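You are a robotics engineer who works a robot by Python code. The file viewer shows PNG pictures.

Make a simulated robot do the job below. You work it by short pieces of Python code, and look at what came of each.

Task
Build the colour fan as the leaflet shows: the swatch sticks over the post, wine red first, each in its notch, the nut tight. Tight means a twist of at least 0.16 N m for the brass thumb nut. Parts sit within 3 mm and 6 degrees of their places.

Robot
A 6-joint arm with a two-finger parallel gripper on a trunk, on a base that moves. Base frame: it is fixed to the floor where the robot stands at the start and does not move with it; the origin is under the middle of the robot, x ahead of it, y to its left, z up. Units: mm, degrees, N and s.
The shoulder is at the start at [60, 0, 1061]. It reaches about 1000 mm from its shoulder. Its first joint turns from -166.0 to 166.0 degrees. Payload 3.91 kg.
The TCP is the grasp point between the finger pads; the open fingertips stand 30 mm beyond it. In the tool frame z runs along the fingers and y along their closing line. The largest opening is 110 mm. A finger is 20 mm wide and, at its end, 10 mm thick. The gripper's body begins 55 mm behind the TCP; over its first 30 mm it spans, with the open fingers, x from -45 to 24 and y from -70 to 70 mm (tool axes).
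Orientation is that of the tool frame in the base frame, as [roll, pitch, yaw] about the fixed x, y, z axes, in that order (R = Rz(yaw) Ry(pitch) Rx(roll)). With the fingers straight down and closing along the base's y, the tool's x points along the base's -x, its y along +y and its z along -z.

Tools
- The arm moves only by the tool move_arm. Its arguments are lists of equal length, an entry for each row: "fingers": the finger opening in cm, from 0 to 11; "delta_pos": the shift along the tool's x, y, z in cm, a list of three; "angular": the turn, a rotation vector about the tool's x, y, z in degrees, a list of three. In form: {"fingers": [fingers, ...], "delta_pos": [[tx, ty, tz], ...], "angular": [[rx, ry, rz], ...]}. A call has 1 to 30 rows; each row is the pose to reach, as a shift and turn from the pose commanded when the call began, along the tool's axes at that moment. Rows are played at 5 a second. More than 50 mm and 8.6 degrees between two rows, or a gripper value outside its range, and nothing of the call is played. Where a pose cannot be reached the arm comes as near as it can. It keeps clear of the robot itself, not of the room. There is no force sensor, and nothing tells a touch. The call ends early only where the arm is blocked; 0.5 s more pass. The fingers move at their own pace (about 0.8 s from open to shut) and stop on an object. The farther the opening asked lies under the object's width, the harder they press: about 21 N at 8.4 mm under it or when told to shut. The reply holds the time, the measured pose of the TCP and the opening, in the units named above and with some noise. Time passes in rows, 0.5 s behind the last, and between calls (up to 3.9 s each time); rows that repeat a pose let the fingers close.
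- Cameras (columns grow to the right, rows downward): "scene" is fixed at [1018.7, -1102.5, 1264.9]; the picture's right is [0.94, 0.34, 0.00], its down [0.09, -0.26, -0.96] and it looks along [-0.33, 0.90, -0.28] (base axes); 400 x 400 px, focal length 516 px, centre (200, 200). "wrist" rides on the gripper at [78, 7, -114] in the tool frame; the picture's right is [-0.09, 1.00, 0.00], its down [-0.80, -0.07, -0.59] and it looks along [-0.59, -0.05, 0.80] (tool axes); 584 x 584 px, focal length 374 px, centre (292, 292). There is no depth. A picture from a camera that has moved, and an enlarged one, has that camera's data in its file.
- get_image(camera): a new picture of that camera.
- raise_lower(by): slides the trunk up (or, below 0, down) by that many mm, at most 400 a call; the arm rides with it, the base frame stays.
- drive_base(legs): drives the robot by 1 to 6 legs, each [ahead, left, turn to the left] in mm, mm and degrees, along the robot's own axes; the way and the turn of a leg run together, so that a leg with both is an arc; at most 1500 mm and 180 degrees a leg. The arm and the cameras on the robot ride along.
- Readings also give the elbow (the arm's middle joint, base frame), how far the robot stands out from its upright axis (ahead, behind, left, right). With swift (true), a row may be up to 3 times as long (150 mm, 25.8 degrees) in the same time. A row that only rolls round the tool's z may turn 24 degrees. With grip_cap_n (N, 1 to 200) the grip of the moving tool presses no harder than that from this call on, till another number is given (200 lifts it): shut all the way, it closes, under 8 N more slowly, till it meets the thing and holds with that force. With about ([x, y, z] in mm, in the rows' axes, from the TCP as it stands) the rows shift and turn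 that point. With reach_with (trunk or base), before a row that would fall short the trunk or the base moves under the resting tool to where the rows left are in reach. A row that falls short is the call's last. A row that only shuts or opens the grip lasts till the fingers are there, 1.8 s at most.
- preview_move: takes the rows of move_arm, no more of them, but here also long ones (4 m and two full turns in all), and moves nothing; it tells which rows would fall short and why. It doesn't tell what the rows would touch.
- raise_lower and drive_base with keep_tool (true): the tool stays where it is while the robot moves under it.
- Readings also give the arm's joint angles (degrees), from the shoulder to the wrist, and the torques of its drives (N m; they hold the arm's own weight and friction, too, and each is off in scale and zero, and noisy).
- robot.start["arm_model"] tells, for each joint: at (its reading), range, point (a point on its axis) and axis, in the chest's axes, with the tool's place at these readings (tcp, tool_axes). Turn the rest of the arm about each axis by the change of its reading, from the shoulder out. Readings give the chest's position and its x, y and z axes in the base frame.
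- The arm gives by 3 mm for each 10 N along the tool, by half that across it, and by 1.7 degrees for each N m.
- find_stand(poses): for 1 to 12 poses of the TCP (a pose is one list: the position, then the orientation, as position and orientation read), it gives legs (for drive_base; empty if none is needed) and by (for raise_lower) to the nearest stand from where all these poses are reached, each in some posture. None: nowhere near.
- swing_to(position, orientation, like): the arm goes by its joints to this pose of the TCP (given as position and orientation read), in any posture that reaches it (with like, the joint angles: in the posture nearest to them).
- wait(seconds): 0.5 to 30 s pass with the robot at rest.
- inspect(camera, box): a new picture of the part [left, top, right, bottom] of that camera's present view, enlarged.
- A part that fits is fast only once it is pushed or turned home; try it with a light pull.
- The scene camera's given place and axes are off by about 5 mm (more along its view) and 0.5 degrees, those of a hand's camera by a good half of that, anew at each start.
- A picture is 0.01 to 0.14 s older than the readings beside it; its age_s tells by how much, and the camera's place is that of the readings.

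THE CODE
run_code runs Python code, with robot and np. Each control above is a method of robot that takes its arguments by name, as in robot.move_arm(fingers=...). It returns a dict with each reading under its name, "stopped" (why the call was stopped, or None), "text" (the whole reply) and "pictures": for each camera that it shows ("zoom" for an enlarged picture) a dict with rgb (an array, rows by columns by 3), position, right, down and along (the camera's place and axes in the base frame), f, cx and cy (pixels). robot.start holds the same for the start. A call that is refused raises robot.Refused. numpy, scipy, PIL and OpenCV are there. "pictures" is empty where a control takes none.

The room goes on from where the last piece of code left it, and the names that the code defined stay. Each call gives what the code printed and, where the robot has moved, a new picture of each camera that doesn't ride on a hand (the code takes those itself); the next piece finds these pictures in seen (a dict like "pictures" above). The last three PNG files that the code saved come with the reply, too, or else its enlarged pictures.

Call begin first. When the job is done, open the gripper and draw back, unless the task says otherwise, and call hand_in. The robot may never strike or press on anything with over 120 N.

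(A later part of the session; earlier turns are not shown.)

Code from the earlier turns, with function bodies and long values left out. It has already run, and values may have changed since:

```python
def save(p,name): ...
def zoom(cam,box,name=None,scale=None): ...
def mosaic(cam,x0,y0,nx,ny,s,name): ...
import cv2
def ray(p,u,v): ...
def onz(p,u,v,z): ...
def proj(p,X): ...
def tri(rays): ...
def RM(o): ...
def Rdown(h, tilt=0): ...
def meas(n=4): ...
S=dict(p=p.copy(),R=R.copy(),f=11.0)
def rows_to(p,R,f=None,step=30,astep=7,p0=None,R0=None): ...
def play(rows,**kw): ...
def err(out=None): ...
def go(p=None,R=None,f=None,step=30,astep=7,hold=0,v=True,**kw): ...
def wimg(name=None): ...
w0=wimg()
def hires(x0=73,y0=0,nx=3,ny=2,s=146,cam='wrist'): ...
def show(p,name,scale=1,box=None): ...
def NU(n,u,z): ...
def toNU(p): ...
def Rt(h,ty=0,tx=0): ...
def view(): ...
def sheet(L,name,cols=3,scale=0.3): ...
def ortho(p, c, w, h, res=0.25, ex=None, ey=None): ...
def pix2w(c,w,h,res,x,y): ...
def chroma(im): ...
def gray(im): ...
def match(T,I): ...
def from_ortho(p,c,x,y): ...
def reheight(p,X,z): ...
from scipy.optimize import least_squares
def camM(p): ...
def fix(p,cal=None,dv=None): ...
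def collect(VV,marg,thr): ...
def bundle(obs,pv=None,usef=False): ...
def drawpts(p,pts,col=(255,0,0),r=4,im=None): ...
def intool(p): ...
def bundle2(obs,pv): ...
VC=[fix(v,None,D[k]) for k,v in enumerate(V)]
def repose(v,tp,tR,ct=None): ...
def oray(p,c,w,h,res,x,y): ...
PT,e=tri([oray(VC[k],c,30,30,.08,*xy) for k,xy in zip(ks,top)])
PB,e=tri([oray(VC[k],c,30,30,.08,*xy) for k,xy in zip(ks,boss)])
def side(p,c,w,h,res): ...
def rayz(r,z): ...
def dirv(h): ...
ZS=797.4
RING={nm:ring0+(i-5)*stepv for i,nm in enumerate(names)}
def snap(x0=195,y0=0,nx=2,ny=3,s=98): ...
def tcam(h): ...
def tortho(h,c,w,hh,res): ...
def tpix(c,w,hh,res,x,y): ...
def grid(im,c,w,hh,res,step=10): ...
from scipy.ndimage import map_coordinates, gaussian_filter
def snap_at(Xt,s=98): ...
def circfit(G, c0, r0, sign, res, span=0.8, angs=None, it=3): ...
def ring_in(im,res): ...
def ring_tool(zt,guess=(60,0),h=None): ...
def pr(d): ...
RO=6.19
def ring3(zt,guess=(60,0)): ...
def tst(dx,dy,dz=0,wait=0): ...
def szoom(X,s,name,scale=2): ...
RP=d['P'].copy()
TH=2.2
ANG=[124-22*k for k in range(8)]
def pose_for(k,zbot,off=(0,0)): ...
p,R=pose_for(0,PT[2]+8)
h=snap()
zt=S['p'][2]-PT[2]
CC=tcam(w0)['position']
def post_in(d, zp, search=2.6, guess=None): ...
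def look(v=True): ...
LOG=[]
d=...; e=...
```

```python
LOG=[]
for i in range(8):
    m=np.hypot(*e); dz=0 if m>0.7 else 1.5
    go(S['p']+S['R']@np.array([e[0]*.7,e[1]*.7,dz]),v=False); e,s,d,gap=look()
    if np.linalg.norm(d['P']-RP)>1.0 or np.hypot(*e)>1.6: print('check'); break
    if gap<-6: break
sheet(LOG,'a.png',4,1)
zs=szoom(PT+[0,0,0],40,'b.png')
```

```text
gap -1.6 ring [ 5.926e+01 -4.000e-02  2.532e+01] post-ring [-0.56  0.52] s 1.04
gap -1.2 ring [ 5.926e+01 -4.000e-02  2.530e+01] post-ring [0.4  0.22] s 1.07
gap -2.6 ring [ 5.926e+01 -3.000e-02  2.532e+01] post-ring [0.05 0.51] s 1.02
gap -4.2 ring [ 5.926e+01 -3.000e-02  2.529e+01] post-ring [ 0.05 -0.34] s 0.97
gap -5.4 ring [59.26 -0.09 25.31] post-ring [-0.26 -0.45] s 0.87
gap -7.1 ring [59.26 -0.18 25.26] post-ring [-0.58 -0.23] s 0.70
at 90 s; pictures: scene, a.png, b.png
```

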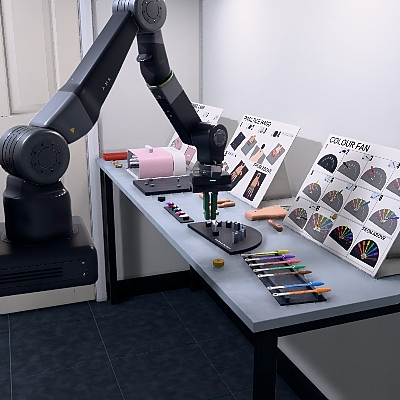

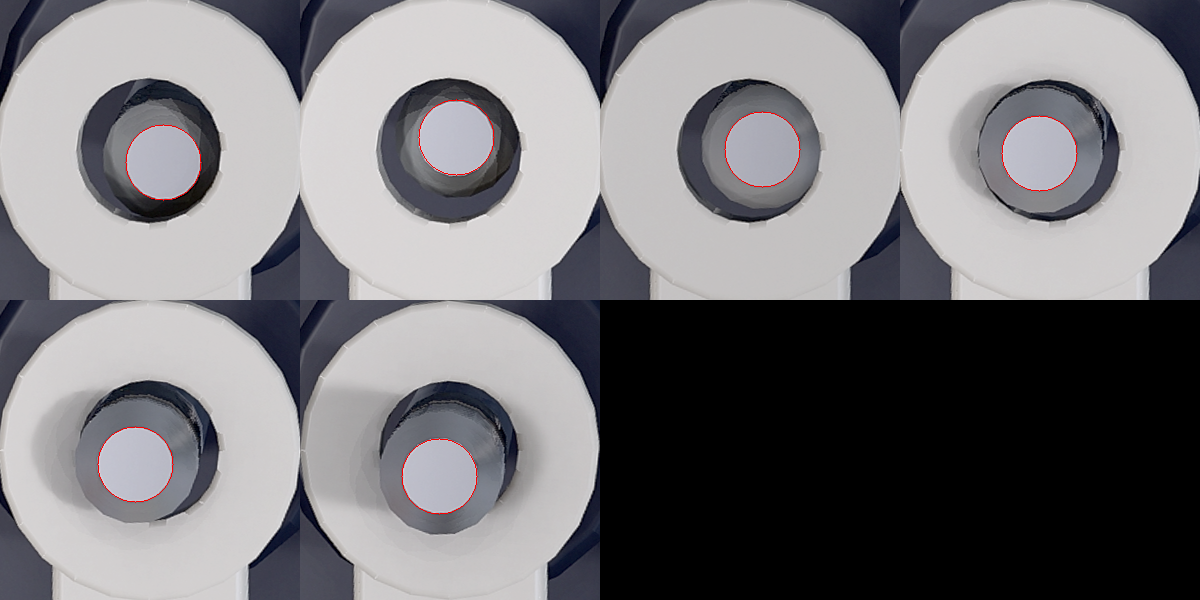

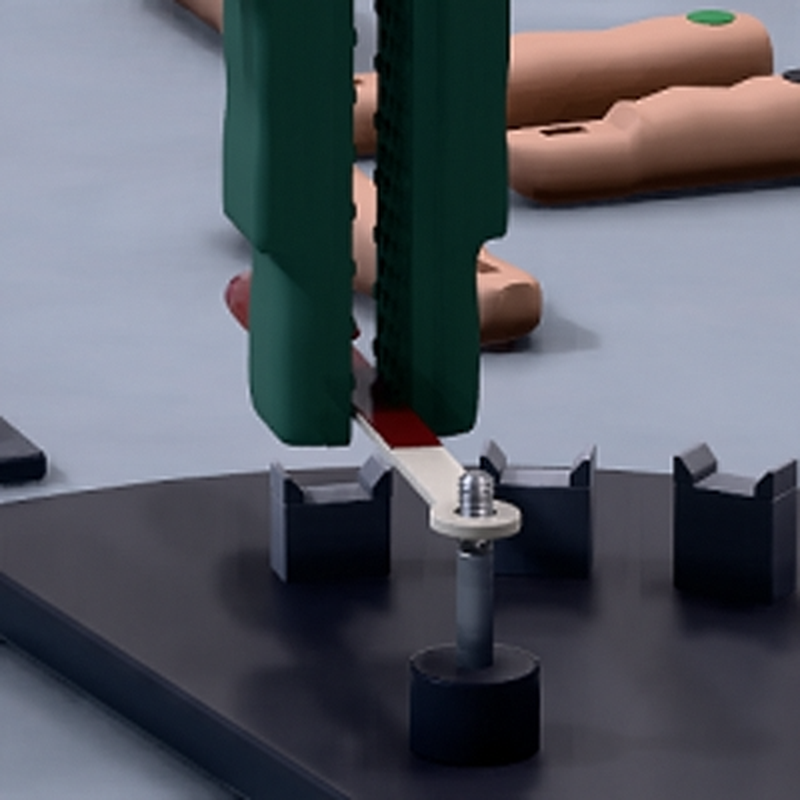

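```python
def post_in(d,zp,search=2.6):
    h=d['h']; res=0.04; P=d['P']; thru=zp<P[2]-1.5
    k=(zp-CC[2])/(P[2]-CC[2]); c=np.array([P[0],P[1],zp]) if thru else CC+(P-CC)*k
    im=tortho(h,c,12,12,res); G=gaussian_filter(np.log(im.astype(np.float32).mean(2)+8),1.2)
    gy,gx=np.gradient(G); N=im.shape[0]
    yy,xx=(np.mgrid[:N,:N]+.5-N/2)*res
    c2=CC+(P+[0,0,TH]-CC)*(zp-CC[2])/(P[2]+TH-CC[2])
    M=(np.hypot(xx,yy)<2.62*k)&(np.hypot(xx-(c2[1]-c[1]),yy+(c2[0]-c[0]))<2.62*k)
    if thru: M=np.hypot(xx,yy)<3.4; search=1.0
    mag=np.hypot(gx,gy); wgt=np.minimum(mag/0.02,1)*M
    c2t=(gx**2-gy**2)/(mag**2+1e-9)*wgt; s2t=2*gx*gy/(mag**2+1e-9)*wgt
    n=int(3.2/res); ky,kx=np.mgrid[-n:n+1,-n:n+1]*res
    sc_=0; sh=(CC-c)*1.2/(zp+1.2-CC[2])
    for (r,ox,oy,w) in [(1.52,0,0,1.0),(2.45,sh[1],-sh[0],0.6)]:
        rr=np.hypot(kx-ox,ky-oy); th=np.arctan2(ky-oy,kx-ox); K=np.exp(-((rr-r)/0.06)**2/2); K=K/K.sum()*w
        sc_=sc_+cv2.filter2D(c2t.astype(np.float32),-1,(K*np.cos(2*th)).astype(np.float32))+cv2.filter2D(s2t.astype(np.float32),-1,(K*np.sin(2*th)).astype(np.float32))
    sc_[np.hypot(xx,yy)>search]=-1
    y,x=np.unravel_index(sc_.argmax(),sc_.shape)
    X=tpix(c,12,12,res,x+.5,y+.5)
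    vis=np.clip(im.astype(float)**0.7*5.3,0,255).astype(np.uint8); cv2.circle(vis,(int(x),int(y)),int(1.55/res),(255,0,0),1)
    return X,float(sc_.max()),vis
def look(v=True):
    d=ring3(RP[2],RP[:2]); o=S['last']; z=(S['p'][2]+o['position'][2])/2+0.7
    gap=z-d['P'][2]-TH-PT[2]
    X,s,vis=post_in(d,z-PT[2]); e=(X-RP)[:2]; LOG.append(vis)
    if v: print('gap %.1f ring (%.2f %.2f %.2f) post-ring (%.2f %.2f) s %.2f'%(gap,*d['P'],*e,s))
    return e,s,d,gap
RP=np.array([59.26,-0.04,25.3])
LOG=[]
e,s,d,gap=look()
gend=PB[2]-PT[2]+2.0
for i in range(8):
    dz=min(4,gap-gend)
    go(S['p']+S['R']@np.array([e[0]*.7,e[1]*.7,dz]),v=False); e,s,d,gap=look()
    if np.linalg.norm(d['P']-RP)>1.5 or np.hypot(*e)>1.6: print('check'); break
    if gap<gend+0.7: break
sheet(LOG,'a.png',4,1)
zs=szoom(PT+[-10,0,-10],40,'b.png')
```

```text
gap -6.4 ring (59.25 -0.18 25.31) post-ring (-0.63 -0.40) s 1.27
gap -10.5 ring (59.26 -0.16 25.28) post-ring (0.38 -0.50) s 1.27
gap -14.4 ring (59.27 -0.14 25.18) post-ring (0.11 -0.04) s 1.27
gap -18.1 ring (59.28 0.03 25.21) post-ring (0.28 0.45) s 1.28
gap -21.7 ring (59.28 0.03 25.25) post-ring (0.48 -0.03) s 1.29
gap -26.2 ring (59.25 -0.08 25.44) post-ring (0.29 -0.46) s 1.31
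at 93 s; pictures: scene, a.png, b.png
```

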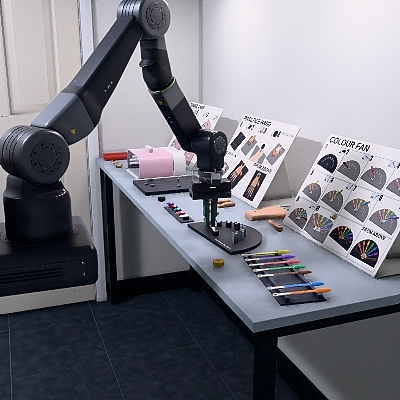

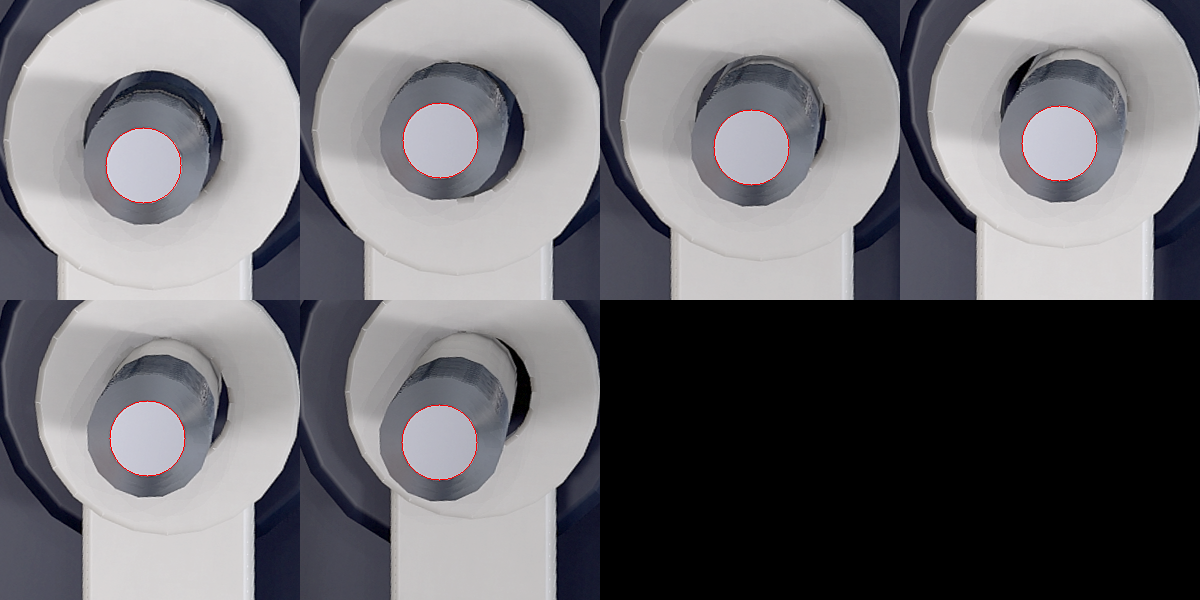

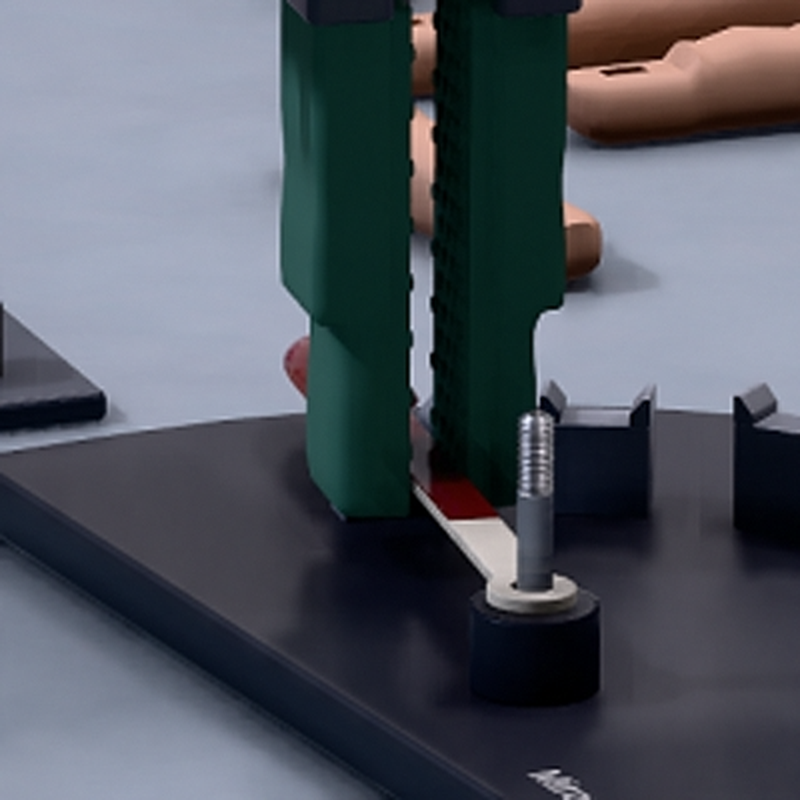

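```python
go(S['p']+S['R']@np.array([e[0]*.7,e[1]*.7,1.0]),v=False); e,s,d,gap=look()
o=go(f=1.25,hold=2)
d=ring3(RP[2]+1,RP[:2]); pr(d)
go(S['p']+[0,0,8],step=4,v=False)
go(S['p']+[0,0,45],step=15)
h=snap(146,0,3,3,110); zt=S['p'][2]-PB[2]-TH; show(grid(tortho(h,[0,0,zt],100,150,0.125),[0,0,zt],100,150,0.125),'a.png')
zs=szoom(PT+[-10,30,-10],50,'b.png')
```

```text
gap -26.6 ring (59.26 -0.09 25.34) post-ring (0.34 -0.47) s 1.28
at [557.5, 210.1, 830.2] [179.8, -0.1, -55.8] err [-1.79  0.08  0.49] [-0.19  0.11  0.2 ] 13.1 t 94.8
{'X': [59.12, -0.638, 26.3], 'ro': 6.255, 'eo': 0.013, 'Xi': [59.044, -0.892, 26.3], 'ri': 3.11, 'ei': 0.051, 's': 0.832, 'P': [59.259, -0.578, 24.883]}
at [559.5, 210.4, 881.8] [179.8, -0.1, -55.8] err [ 0.21  0.38 -0.91] [-0.19  0.11  0.2 ] 13.1 t 96.6
at 97 s; pictures: scene, a.png, b.png
```

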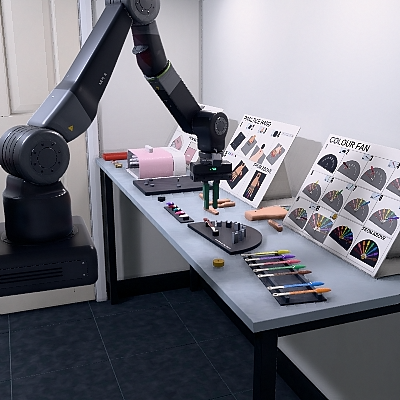

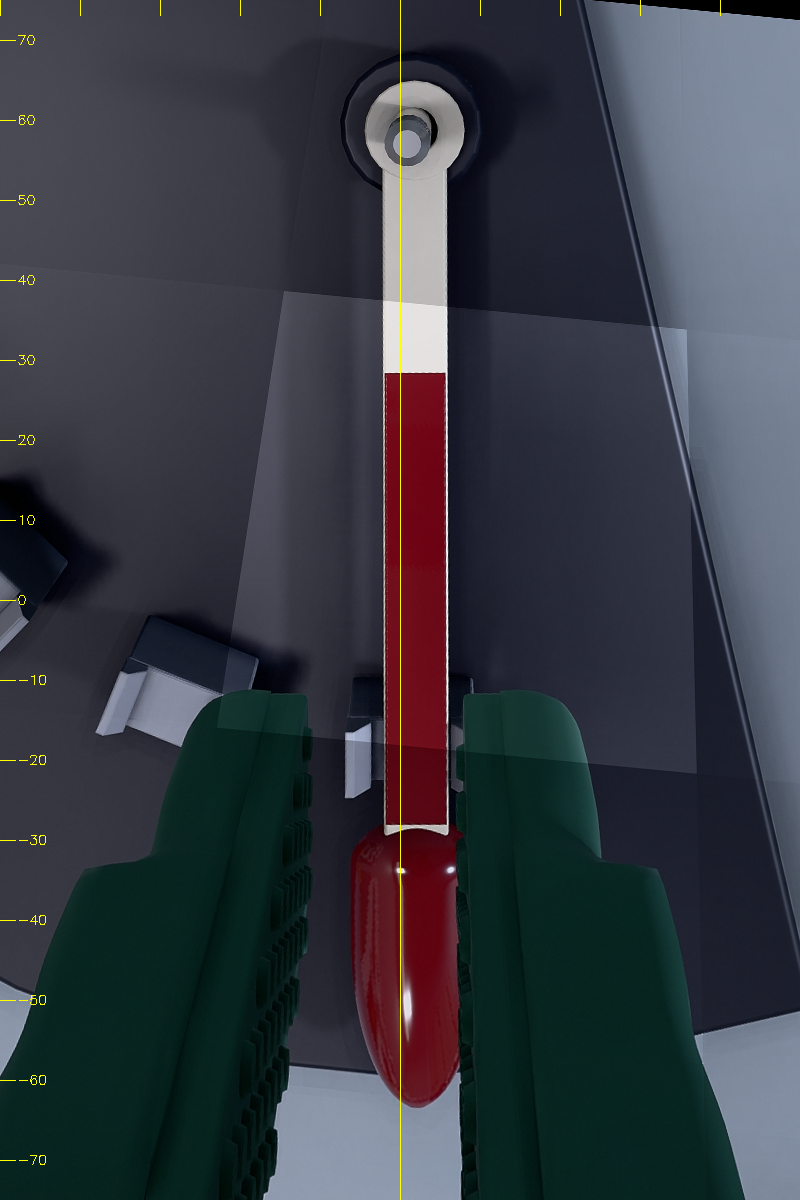

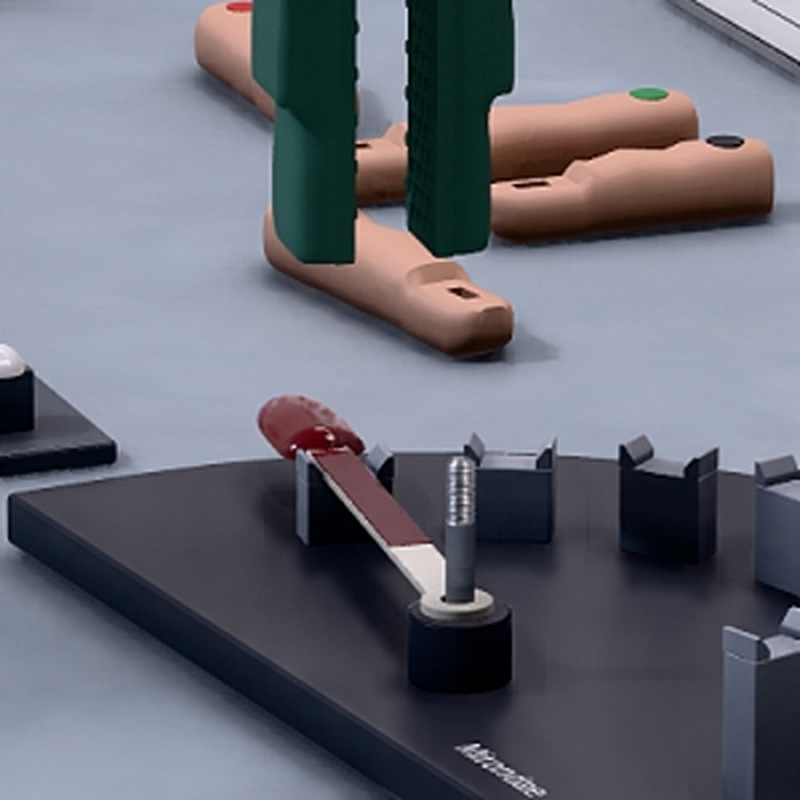

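```python
zs=zoom('scene',[200,215,222,237],'a.png',2)
go(f=4,hold=1)
h=snap_at([-20,0,zt],100); show(grid(tortho(h,[-20,0,zt],30,30,0.04),[-20,0,zt],30,30,0.04),'b.png')
```

```text
at [559.2, 210.3, 882.0] [179.8, -0.1, -55.8] err [-0.09  0.28 -0.71] [-0.19  0.11  0.2 ] 40.1 t 97.5
at 98 s; pictures: scene, a.png, b.png
```

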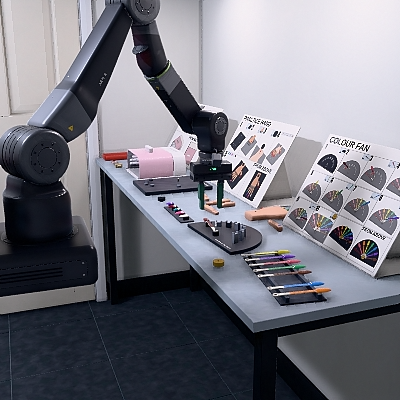

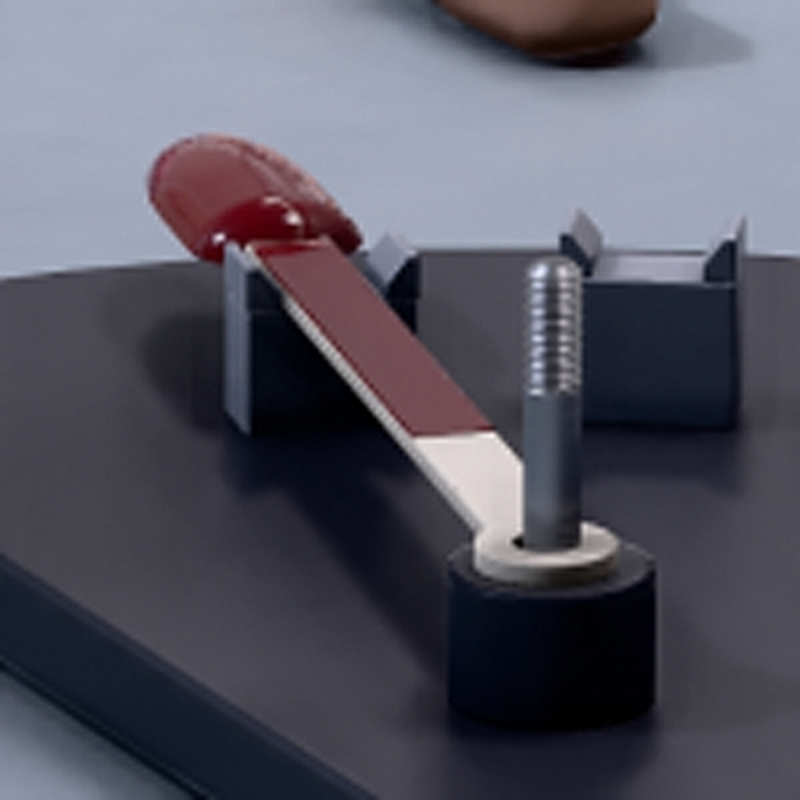

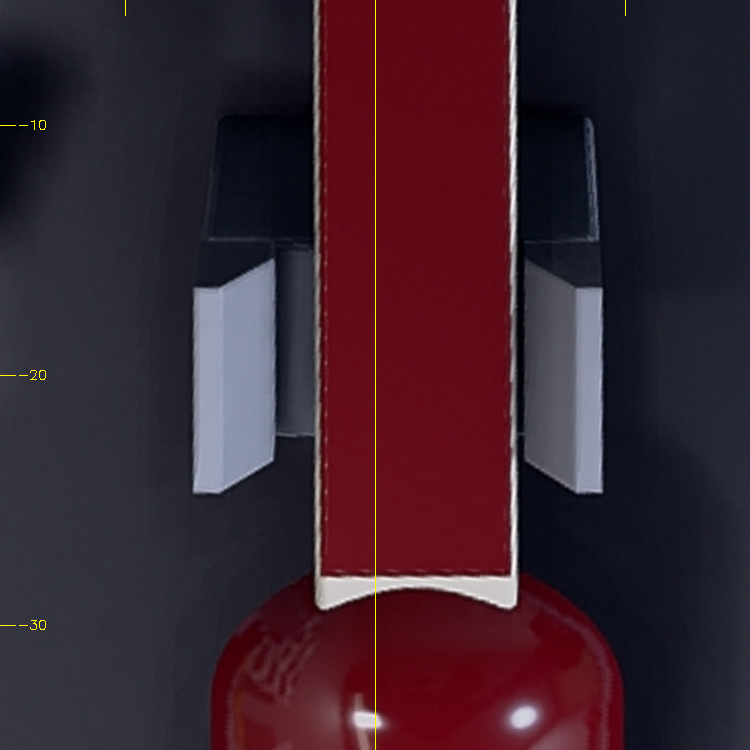

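```python
GR=61.3; ZG=26.6; HS=32.55; ZOFF=-0.7
def look(v=True):
    d=ring3(RP[2],RP[:2]); o=S['last']; z=(S['p'][2]+o['position'][2])/2+ZOFF
    gap=z-d['P'][2]-TH-PT[2]
    X,s,vis=post_in(d,z-PT[2]); e=(X-RP)[:2]; LOG.append(vis)
    if v: print('gap %.1f ring (%.2f %.2f %.2f) post-ring (%.2f %.2f) s %.2f'%(gap,*d['P'],*e,s))
    return e,s,d,gap
def tmove(dx,dy,dz,**kw): return go(S['p']+S['R']@np.array([dx,dy,dz]),v=False,**kw)
def pick(nm):
    global RP
    g=RING[nm]+GR*dirv(HS)
    go([S['p'][0],S['p'][1],max(S['p'][2],885)],v=False)
    o=go([g[0],g[1],885],Rt(HS),f=2.0,v=False); assert not o['stopped']
    go([g[0],g[1],840],step=15,hold=1,v=False)
    d=ring3(840-ZS,(GR,0)); P=d['P']; print('hover',P.round(2),round(d['s'],2))
    assert d['s']>0.75 and abs(P[0]-GR)<5 and abs(P[1])<5 and abs(P[2]-(840-ZS))<3
    tmove(P[0]-GR,P[1],0)
    tmove(0,0,(P[2]+840-ZS)/2-ZG,step=6,hold=1)
    for i in range(5):
        d=ring3(ZG,(GR,0)); e=d['P']-[GR,0,ZG]; print(' low',d['P'].round(2))
        if abs(e[0])<0.8 and abs(e[1])<0.8 and abs(e[2])<0.6: break
        assert abs(e).max()<4
        tmove(*(e*0.7))
    o=go(f=0,hold=2,v=False); print('width',o['gripper_width'])
    tmove(0,0,-10,step=5); tmove(0,0,-52,step=18)
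    d=ring3(ZG,(GR,0)); RP=d['P'].copy(); print('held',RP.round(2),round(d['s'],2),S['last']['gripper_width'])
    h=snap(); show(grid(tortho(h,[30,0,ZG],60,100,0.125),[30,0,ZG],60,100,0.125),'a.png')
    zs=szoom(S['p']-[0,0,30],80,'b.png')
pick('pink')
```

```text
hover [59.19 -1.71 42.45] 0.93
 low [6.346e+01 6.000e-02 2.607e+01]
 low [62.15  0.84 26.49]
 low [62.14  0.86 26.5 ]
 low [61.28 -0.71 27.72]
 low [61.21 -0.8  26.56]
width 7.1
held [60.72  0.13 24.35] 0.71 7.1
at 110 s; pictures: scene, a.png, b.png
```

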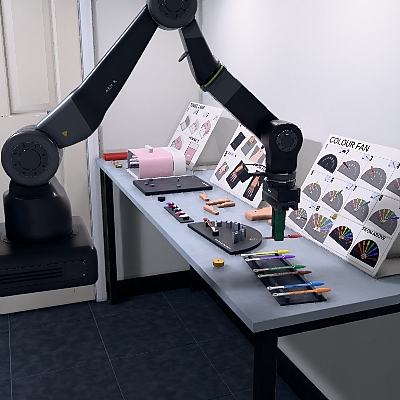

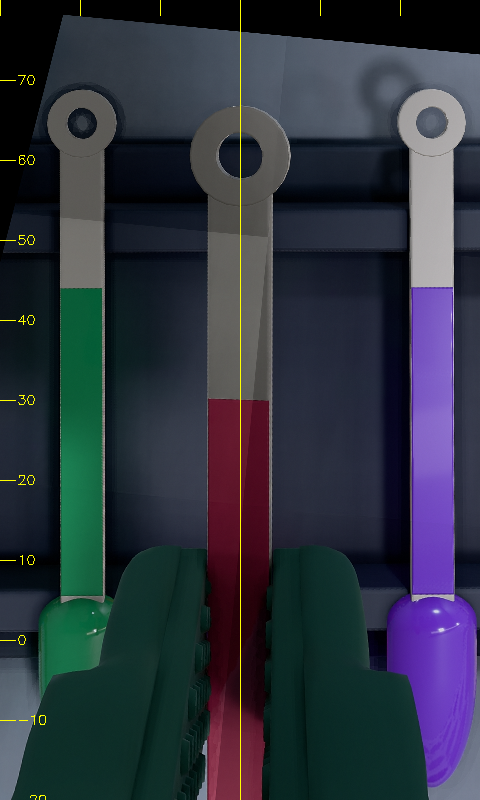

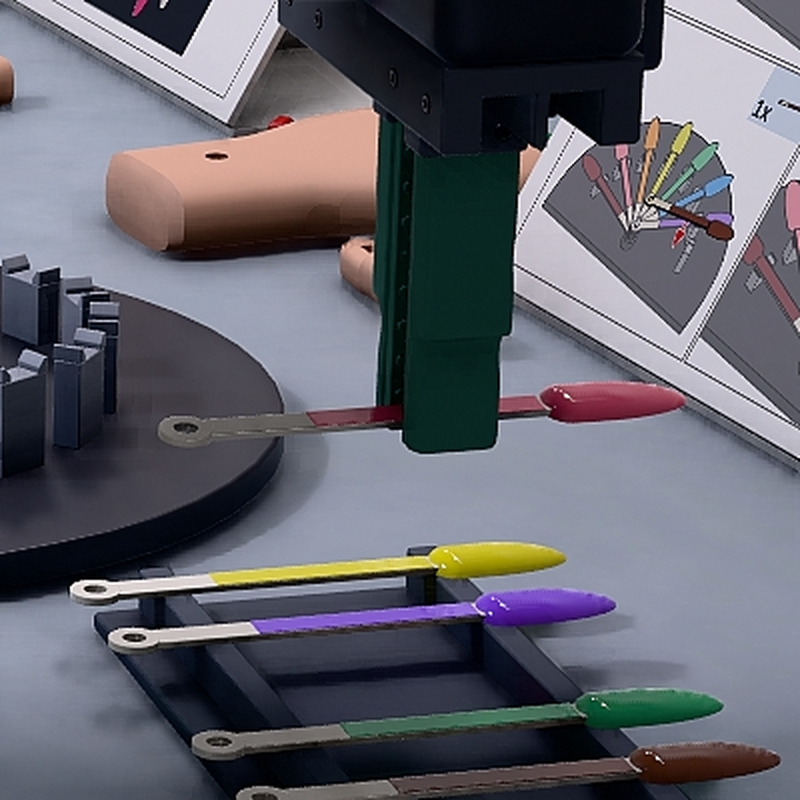

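```python
def edge_in(im,res):
    G=gaussian_filter(chroma(im)[:,int(im.shape[1]/2-2.5/res):int(im.shape[1]/2+2.5/res)].mean(1),1.5); g=np.gradient(G); i=int(g[5:-5].argmax())+5
    return i+.5+0.5*(g[i-1]-g[i+1])/(g[i-1]-2*g[i]+g[i+1])
Ls=[]
for k,nm in [(9,'wine'),(9,'brown'),(9,'green'),(8,'pink'),(8,'purple'),(8,'yellow'),(12,'yellow'),(12,'purple')]:
    ex,ey=dirv(HS+90),dirv(HS)
    im=ortho(VC[k],RING[nm],26,26,0.05,ex,ey); co,ro,eo,ci,*_=ring_in(im,0.05)
    c=RING[nm]+(co[0]*.05-13)*ex+(co[1]*.05-13)*ey
    y=edge_in(ortho(VC[k],c+30*ey,10,10,0.05,ex,ey),0.05); Ls.append(30+y*.05-5)
print(np.round(Ls,2)); L0=np.median(Ls)
def ringL(zt,guess):
    d=ring_tool(zt,guess); c=d['X']-[30,0,0]; h=snap_at(c,60)
    y=edge_in(tortho(h,c,10,10,0.05),0.05); L=30+y*.05-5
    d['P']=CC+(d['X']-CC)*L0/L; d['L']=L; return d
for i in range(2): d=ringL(26.5,(GR,0)); pr(d)
```

```text
[30.16 30.14 29.96 29.97 29.97 29.92 29.87 29.93]
{'X': [60.527, 0.049, 26.5], 'ro': 6.288, 'eo': 0.024, 'Xi': [60.561, 0.086, 26.5], 'ri': 2.737, 'ei': 0.049, 's': 0.707, 'P': [60.721, 0.132, 24.283], 'L': 30.461000442504883}
{'X': [60.528, 0.049, 26.5], 'ro': 6.288, 'eo': 0.023, 'Xi': [60.551, 0.084, 26.5], 'ri': 2.736, 'ei': 0.052, 's': 0.707, 'P': [60.722, 0.131, 24.283], 'L': 30.461000442504883}
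at 110 s; pictures: 375_zoom.png, 376_zoom.png, 377_zoom.png
```

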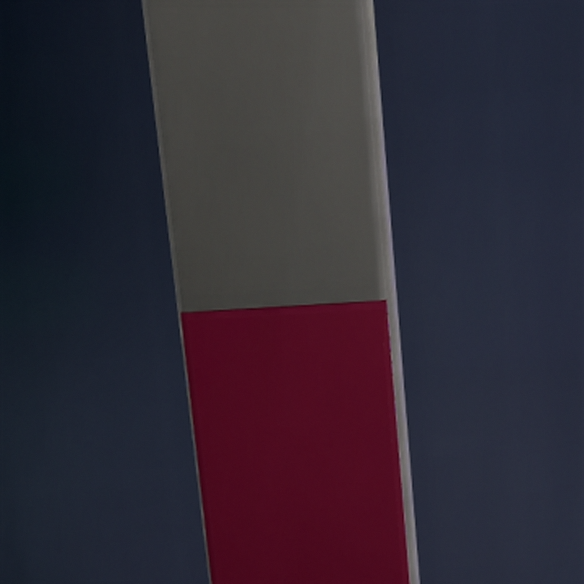

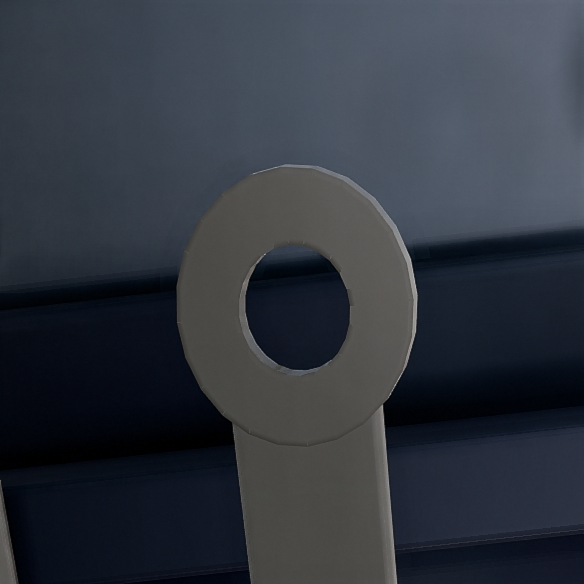

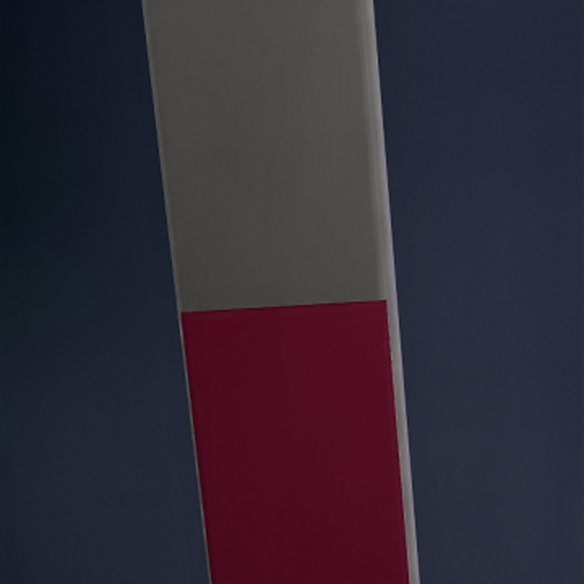

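```python
def hover(k):
    global LOG,RP
    LOG=[]
    p,R=pose_for(k,PT[2]+7)
    o=go([p[0],p[1],888],R,v=False); assert not o['stopped']
    go(p,R,step=10,hold=1,v=False)
    d=ring3(RP[2],RP[:2]); assert np.linalg.norm(d['P']-RP)<1.5,d['P']
    RP=d['P'].copy()
    return look()
def thread(k,st,above=2.2):
    e,s,d,gap=st; gend=PB[2]+TH*k-PT[2]+above; ok=False
    for i in range(30):
        m=np.hypot(*e)
        if s<0.35: print('post not seen'); break
        if gap>4: dz=gap-2.5
        elif gap>-3: dz=1.5 if m<0.65 else 0
        else: dz=min(4,gap-gend)
        tmove(e[0]*.7,e[1]*.7,dz); e,s,d,gap=look()
        if np.linalg.norm(d['P']-RP)>1.5 or np.hypot(*e)>2.2: print('check'); break
        if gap<gend+0.6: ok=True; break
    sheet(LOG,'a.png',6,0.6)
    zs=szoom(PT+[0,0,-10],40,'b.png')
    return ok
def release(k):
    o=go(f=1.1,hold=2,v=False); print('open',o['gripper_width'])
    tmove(0,0,-8,step=4)
    go([S['p'][0],S['p'][1],885],step=15,v=False); go(f=3.0,v=False)
    h=snap(146,0,3,3,110); zt=S['p'][2]-PB[2]-TH*(k+1); show(grid(tortho(h,[10,0,zt],100,130,0.16),[10,0,zt],100,130,0.16),'c.png')
    zs=szoom(PT+[0,30,-10],56,'d.png')
st=hover(1); print(thread(1,st))
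```

```text
Traceback (most recent call last):
  File "code31", line 31, in <module>
    st=hover(1); print(thread(1,st))
  File "code31", line 8, in hover
    d=ring3(RP[2],RP[:2]); assert np.linalg.norm(d['P']-RP)<1.5,d['P']
                                  ^^^^^^^^^^^^^^^^^^^^^^^^^^^^^
AssertionError: [60.58266207 -0.11395398 25.91893887]
at 115 s; pictures: scene, 380_zoom.png
```

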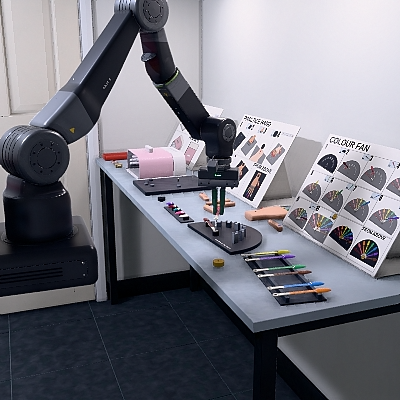

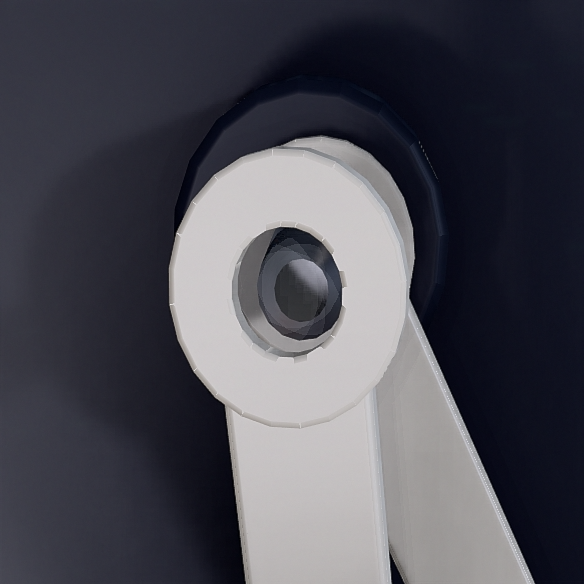

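```python
def ringM(zt,guess):
    c=np.array([guess[0],guess[1],zt]); h=snap_at(c); res=0.05
    im=tortho(h,c,26,26,res); G=gaussian_filter(im.min(2).astype(np.float32),0.08/res)
    angs=np.radians(np.arange(138,256,2)); cc=np.array([260.,260.]); r=RO/res; span=1.2
    for it in range(3):
        rr=r+np.arange(-span/res,span/res,0.25); xs=cc[0]+np.cos(angs)[:,None]*rr; ys=cc[1]+np.sin(angs)[:,None]*rr
        i=np.gradient(map_coordinates(G,[ys-.5,xs-.5],order=1),axis=1).argmin(1); pts=np.stack([xs[np.arange(len(i)),i],ys[np.arange(len(i)),i]],1)
        s=least_squares(lambda q:np.hypot(*(pts-q).T)-r,cc,loss='cauchy',f_scale=1.0); cc=s.x; span*=0.55
    X=tpix(c,26,26,res,*cc); c2=X-[30,0,0]; y=edge_in(tortho(snap_at(c2,60),c2,10,10,0.05),0.05); L=30+y*.05-5
    return dict(X=X,P=CC+(X-CC)*L0/L,L=L,h=h,im=im,eo=np.median(abs(s.fun))*res)
def look(v=True):
    d=ringM(RP[2],RP[:2]); o=S['last']; z=(S['p'][2]+o['position'][2])/2+ZOFF
    gap=z-RP[2]-TH-PT[2]
    X,s,vis=post_in(d,z-PT[2]); e=(X-RP)[:2]; LOG.append(vis)
    if v: print('gap %.1f ring (%.2f %.2f %.2f) post-ring (%.2f %.2f) s %.2f'%(gap,*d['P'],*e,s))
    return e,s,d,gap
def hover(k):
    global LOG,RP
    LOG=[]
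    p,R=pose_for(k,PT[2]+7)
    o=go([p[0],p[1],888],R,v=False); assert not o['stopped']
    go(p,R,step=10,hold=1,v=False)
    d=ringM(RP[2],RP[:2]); print('held now',d['P'].round(2)); assert np.linalg.norm(d['P']-RP)<1.8,d['P']
    RP=d['P'].copy()
    return look()
d=ringM(RP[2],RP[:2]); pr(d)
d=ringL(RP[2],RP[:2]); pr(d)
LOG=[]; st=look(); sheet(LOG,'a.png',1,2)
zs=szoom(PT+[0,0,-10],40,'b.png')
```

```text
{'X': [60.711, 0.03, 24.355], 'P': [60.704, 0.027, 24.43], 'L': 29.945999145507812, 'eo': 0.013}
{'X': [60.719, -0.053, 24.355], 'ro': 6.118, 'eo': 0.03, 'Xi': [60.684, -0.092, 24.355], 'ri': 2.846, 'ei': 0.013, 's': 0.852, 'P': [60.715, -0.055, 24.402], 'L': 29.952999114990234}
gap 6.8 ring (60.70 0.03 24.43) post-ring (-0.78 0.22) s 0.94
at 115 s; pictures: a.png, b.png
```

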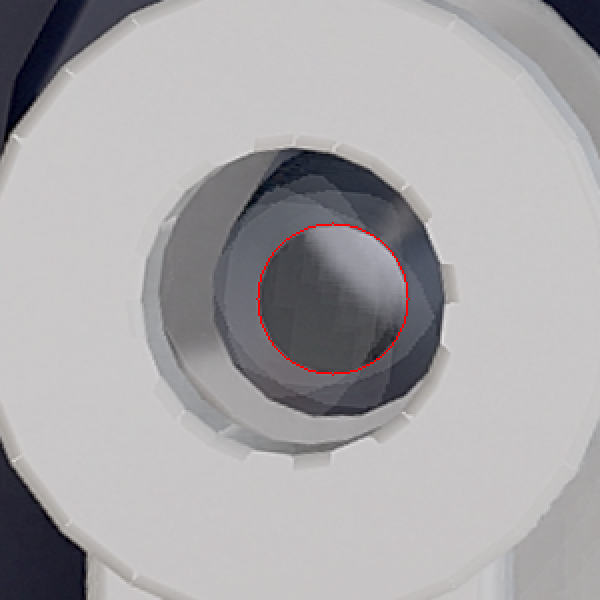

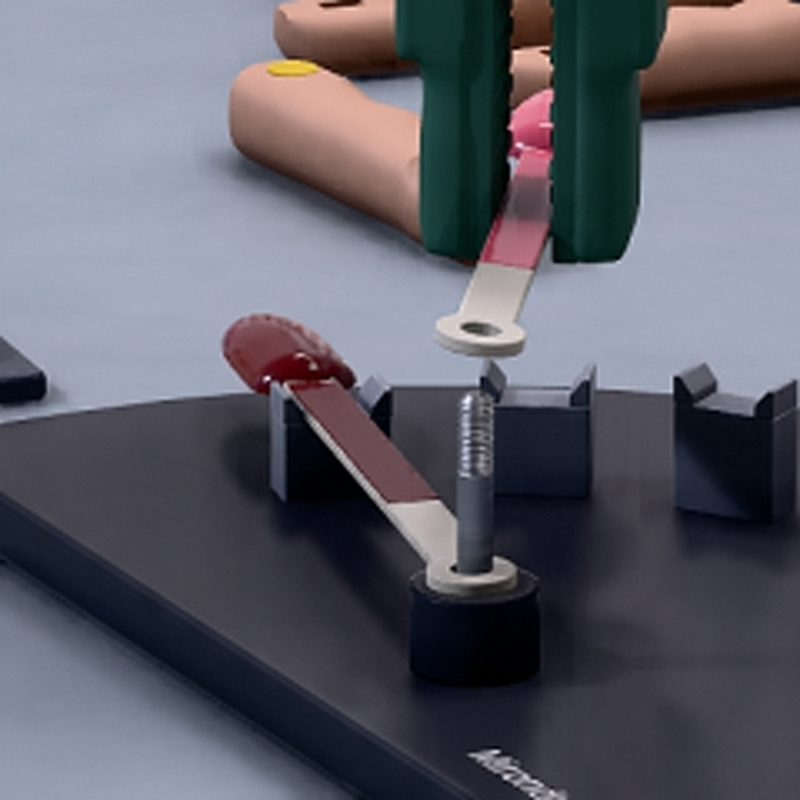

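```python
RP=st[2]['P'].copy()
ok=thread(1,st); print(ok)
```

```text
gap 2.2 ring (60.71 0.02 24.41) post-ring (0.28 0.16) s 1.15
gap 0.7 ring (60.71 0.01 24.42) post-ring (-0.12 -0.31) s 1.23
gap -0.9 ring (60.70 0.01 24.43) post-ring (-0.09 0.31) s 1.15
gap -3.1 ring (60.70 0.01 24.44) post-ring (-0.35 -0.13) s 1.17
gap -6.5 ring (60.71 0.11 24.43) post-ring (0.22 0.50) s 1.21
gap -10.5 ring (60.71 0.12 24.43) post-ring (0.02 0.43) s 1.20
gap -14.3 ring (60.72 0.08 24.39) post-ring (0.60 -0.00) s 1.18
gap -18.5 ring (60.74 -0.01 24.36) post-ring (0.41 -0.34) s 1.20
gap -22.3 ring (60.72 -0.04 24.44) post-ring (0.23 0.07) s 1.22
gap -23.7 ring (60.72 -0.03 24.43) post-ring (-0.29 -0.40) s 1.24
True
at 120 s; pictures: scene, a.png, b.png
```

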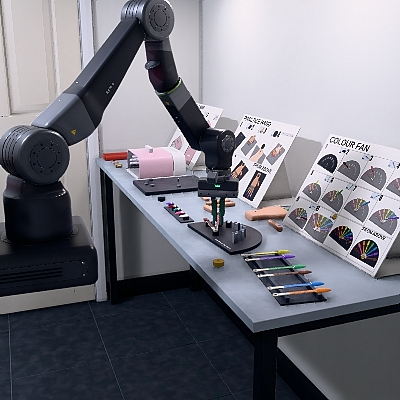

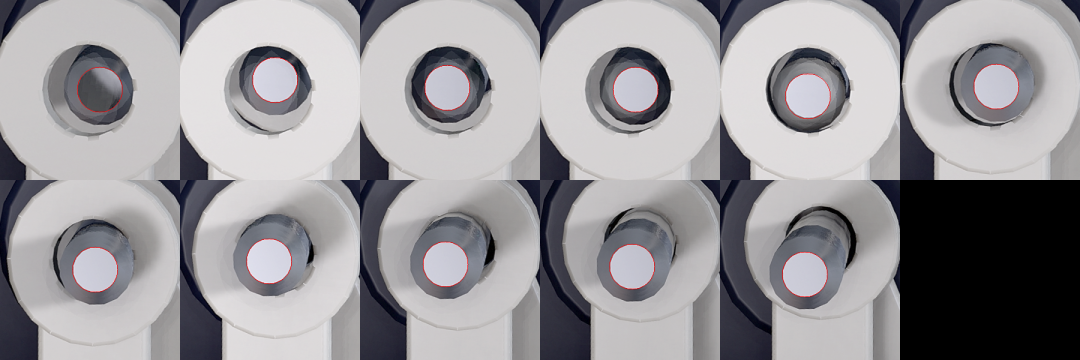

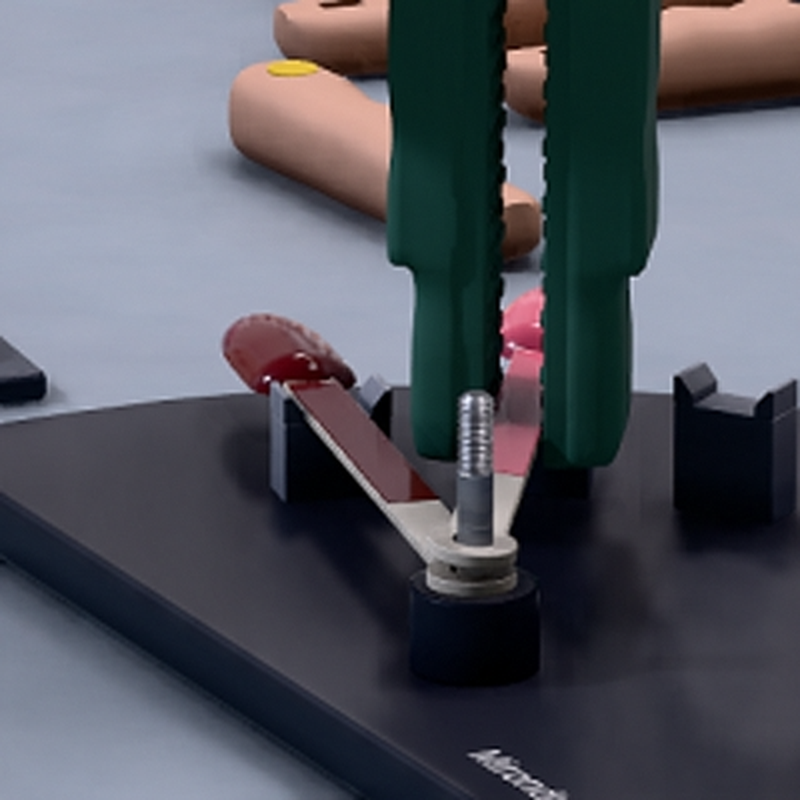

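```python
release(1)
```

```text
open 10.9
at 124 s; pictures: scene, c.png, d.png
```

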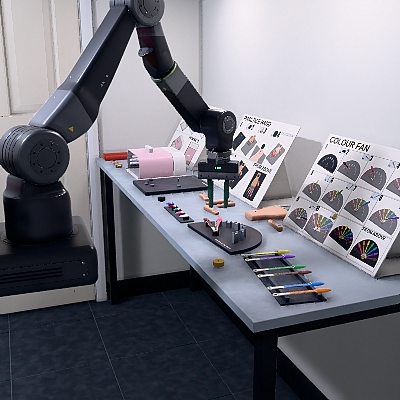

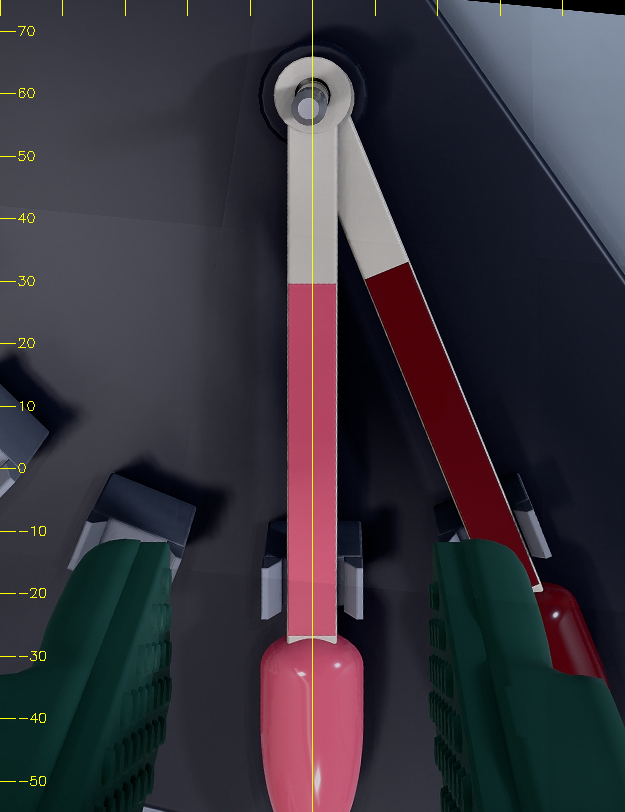

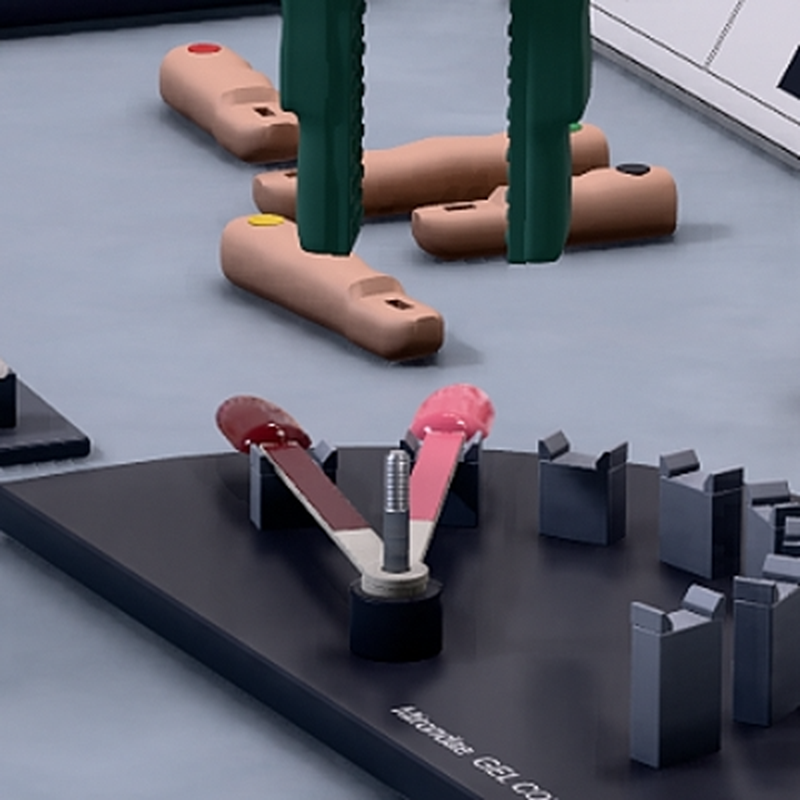

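```python
ring3=lambda zt,guess=(60,0): ringL(zt,guess)
pick('orange')
import shutil; shutil.copy('b.png','e.png')
st=hover(2); ok=thread(2,st); print(ok)
```

```text
hover [61.55 -0.53 42.92] 0.9
 low [61.45  0.16 26.26]
width 7.2
held [61.37 -0.12 24.61] 0.9 7.2
held now [ 6.114e+01 -1.000e-02  2.536e+01]
gap 5.9 ring (61.18 -0.05 25.24) post-ring (-0.67 -0.85) s 0.21
post not seen
False
at 139 s; pictures: scene, e.png, a.png, b.png
```

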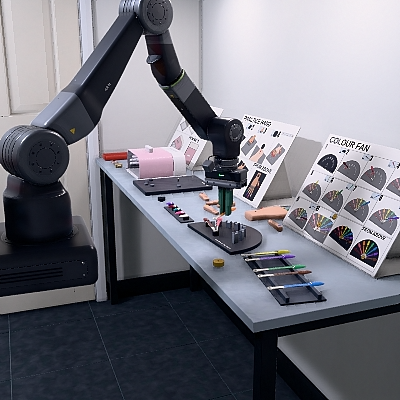

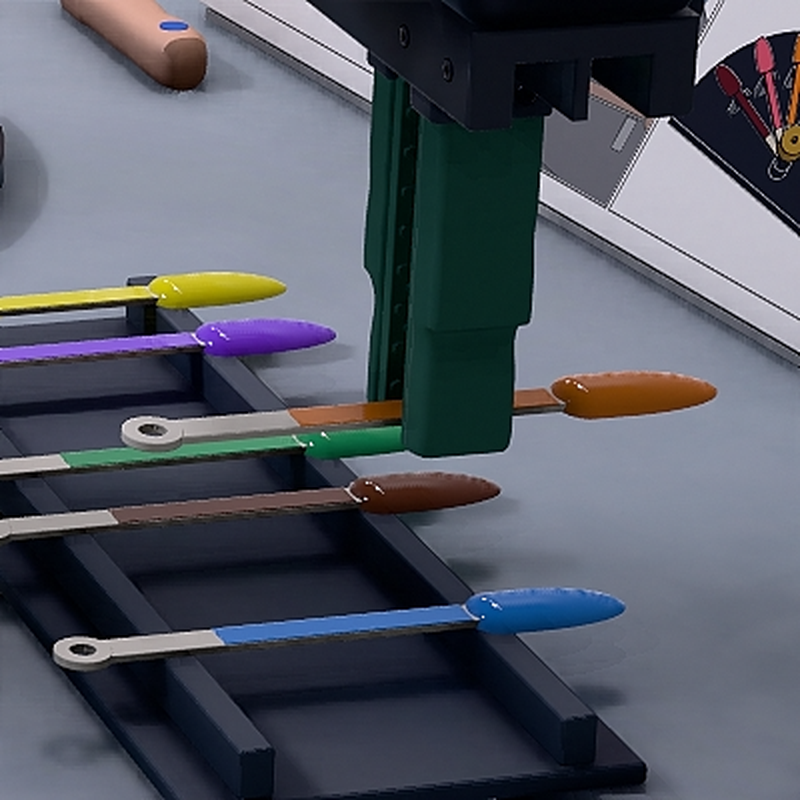

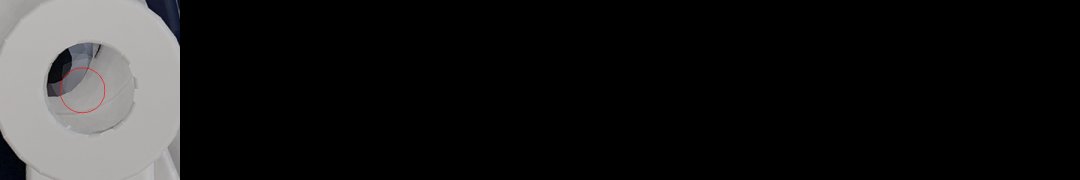

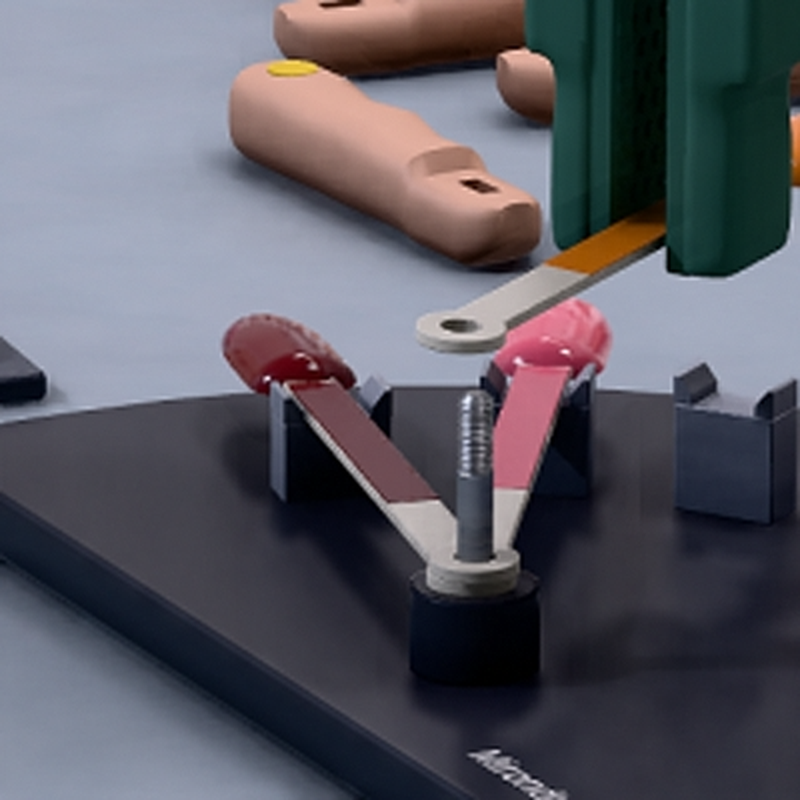

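```python
print(err())
def settle(k,gap=7):
    p,R=pose_for(k,PT[2]+gap)
    for i in range(3):
        o=S['last']; h=wimg(); c=fix(h); pc=c['position']-RM(o['orientation'])@CC
        m=(np.array(o['position'])+pc)/2; e=p-m; print('settle',e.round(2))
        if np.hypot(*e[:2])<1.0: break
        go(S['p']+e*[1,1,0],v=False)
def hover(k):
    global LOG,RP
    LOG=[]
    p,R=pose_for(k,PT[2]+7)
    o=go([p[0],p[1],888],R,v=False); assert not o['stopped']
    go(p,R,step=10,hold=1,v=False); settle(k)
    d=ringM(RP[2],RP[:2]); print('held now',d['P'].round(2)); assert np.linalg.norm(d['P']-RP)<1.8,d['P']
    RP=(RP+d['P'])/2
    return look()
RP=np.array([61.3,-0.08,24.8])
settle(2); LOG=[]; st=look(); ok=thread(2,st); print(ok)
```

```text
(array([-2.43,  1.76,  0.6 ]), array([ 0.1 , -0.02, -0.1 ]), 7.2)
settle [ 2.08 -1.42 -0.29]
settle [-1.47  2.13  1.52]
settle [ 1.84 -1.67  0.67]
gap 5.7 ring (61.32 -0.03 24.78) post-ring (-0.81 0.13) s 0.41
gap 2.7 ring (61.32 -0.03 24.78) post-ring (0.07 -0.04) s 0.51
gap 1.7 ring (61.32 -0.03 24.78) post-ring (-0.01 0.04) s 0.46
gap 0.1 ring (61.31 -0.03 24.79) post-ring (0.33 0.70) s 0.47
gap -1.0 ring (61.31 -0.03 24.79) post-ring (-0.23 0.14) s 0.56
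gap -1.9 ring (61.30 -0.04 24.62) post-ring (0.70 2.00) s 0.49
gap -1.9 ring (61.30 -0.04 24.63) post-ring (-0.43 0.68) s 0.85
gap -1.7 ring (61.30 -0.04 24.62) post-ring (-0.71 0.31) s 0.96
gap -1.2 ring (61.30 -0.04 24.62) post-ring (0.44 -0.11) s 1.03
gap -2.3 ring (61.32 -0.04 24.55) post-ring (0.11 -0.27) s 0.88
gap -4.7 ring (61.31 -0.02 24.59) post-ring (-0.21 0.56) s 0.90
gap -7.9 ring (61.32 -0.01 24.53) post-ring (0.12 -0.07) s 0.94
gap -12.0 ring (61.33 -0.01 24.51) post-ring (-0.27 0.21) s 0.96
gap -16.3 ring (61.24 -0.08 24.81) post-ring (0.20 -0.46) s 1.05
gap -20.5 ring (61.24 -0.22 24.83) post-ring (0.52 -0.44) s 1.14
gap -21.2 ring (61.25 -0.21 24.82) post-ring (0.29 -0.59) s 1.14
True
at 149 s; pictures: scene, a.png, b.png
```

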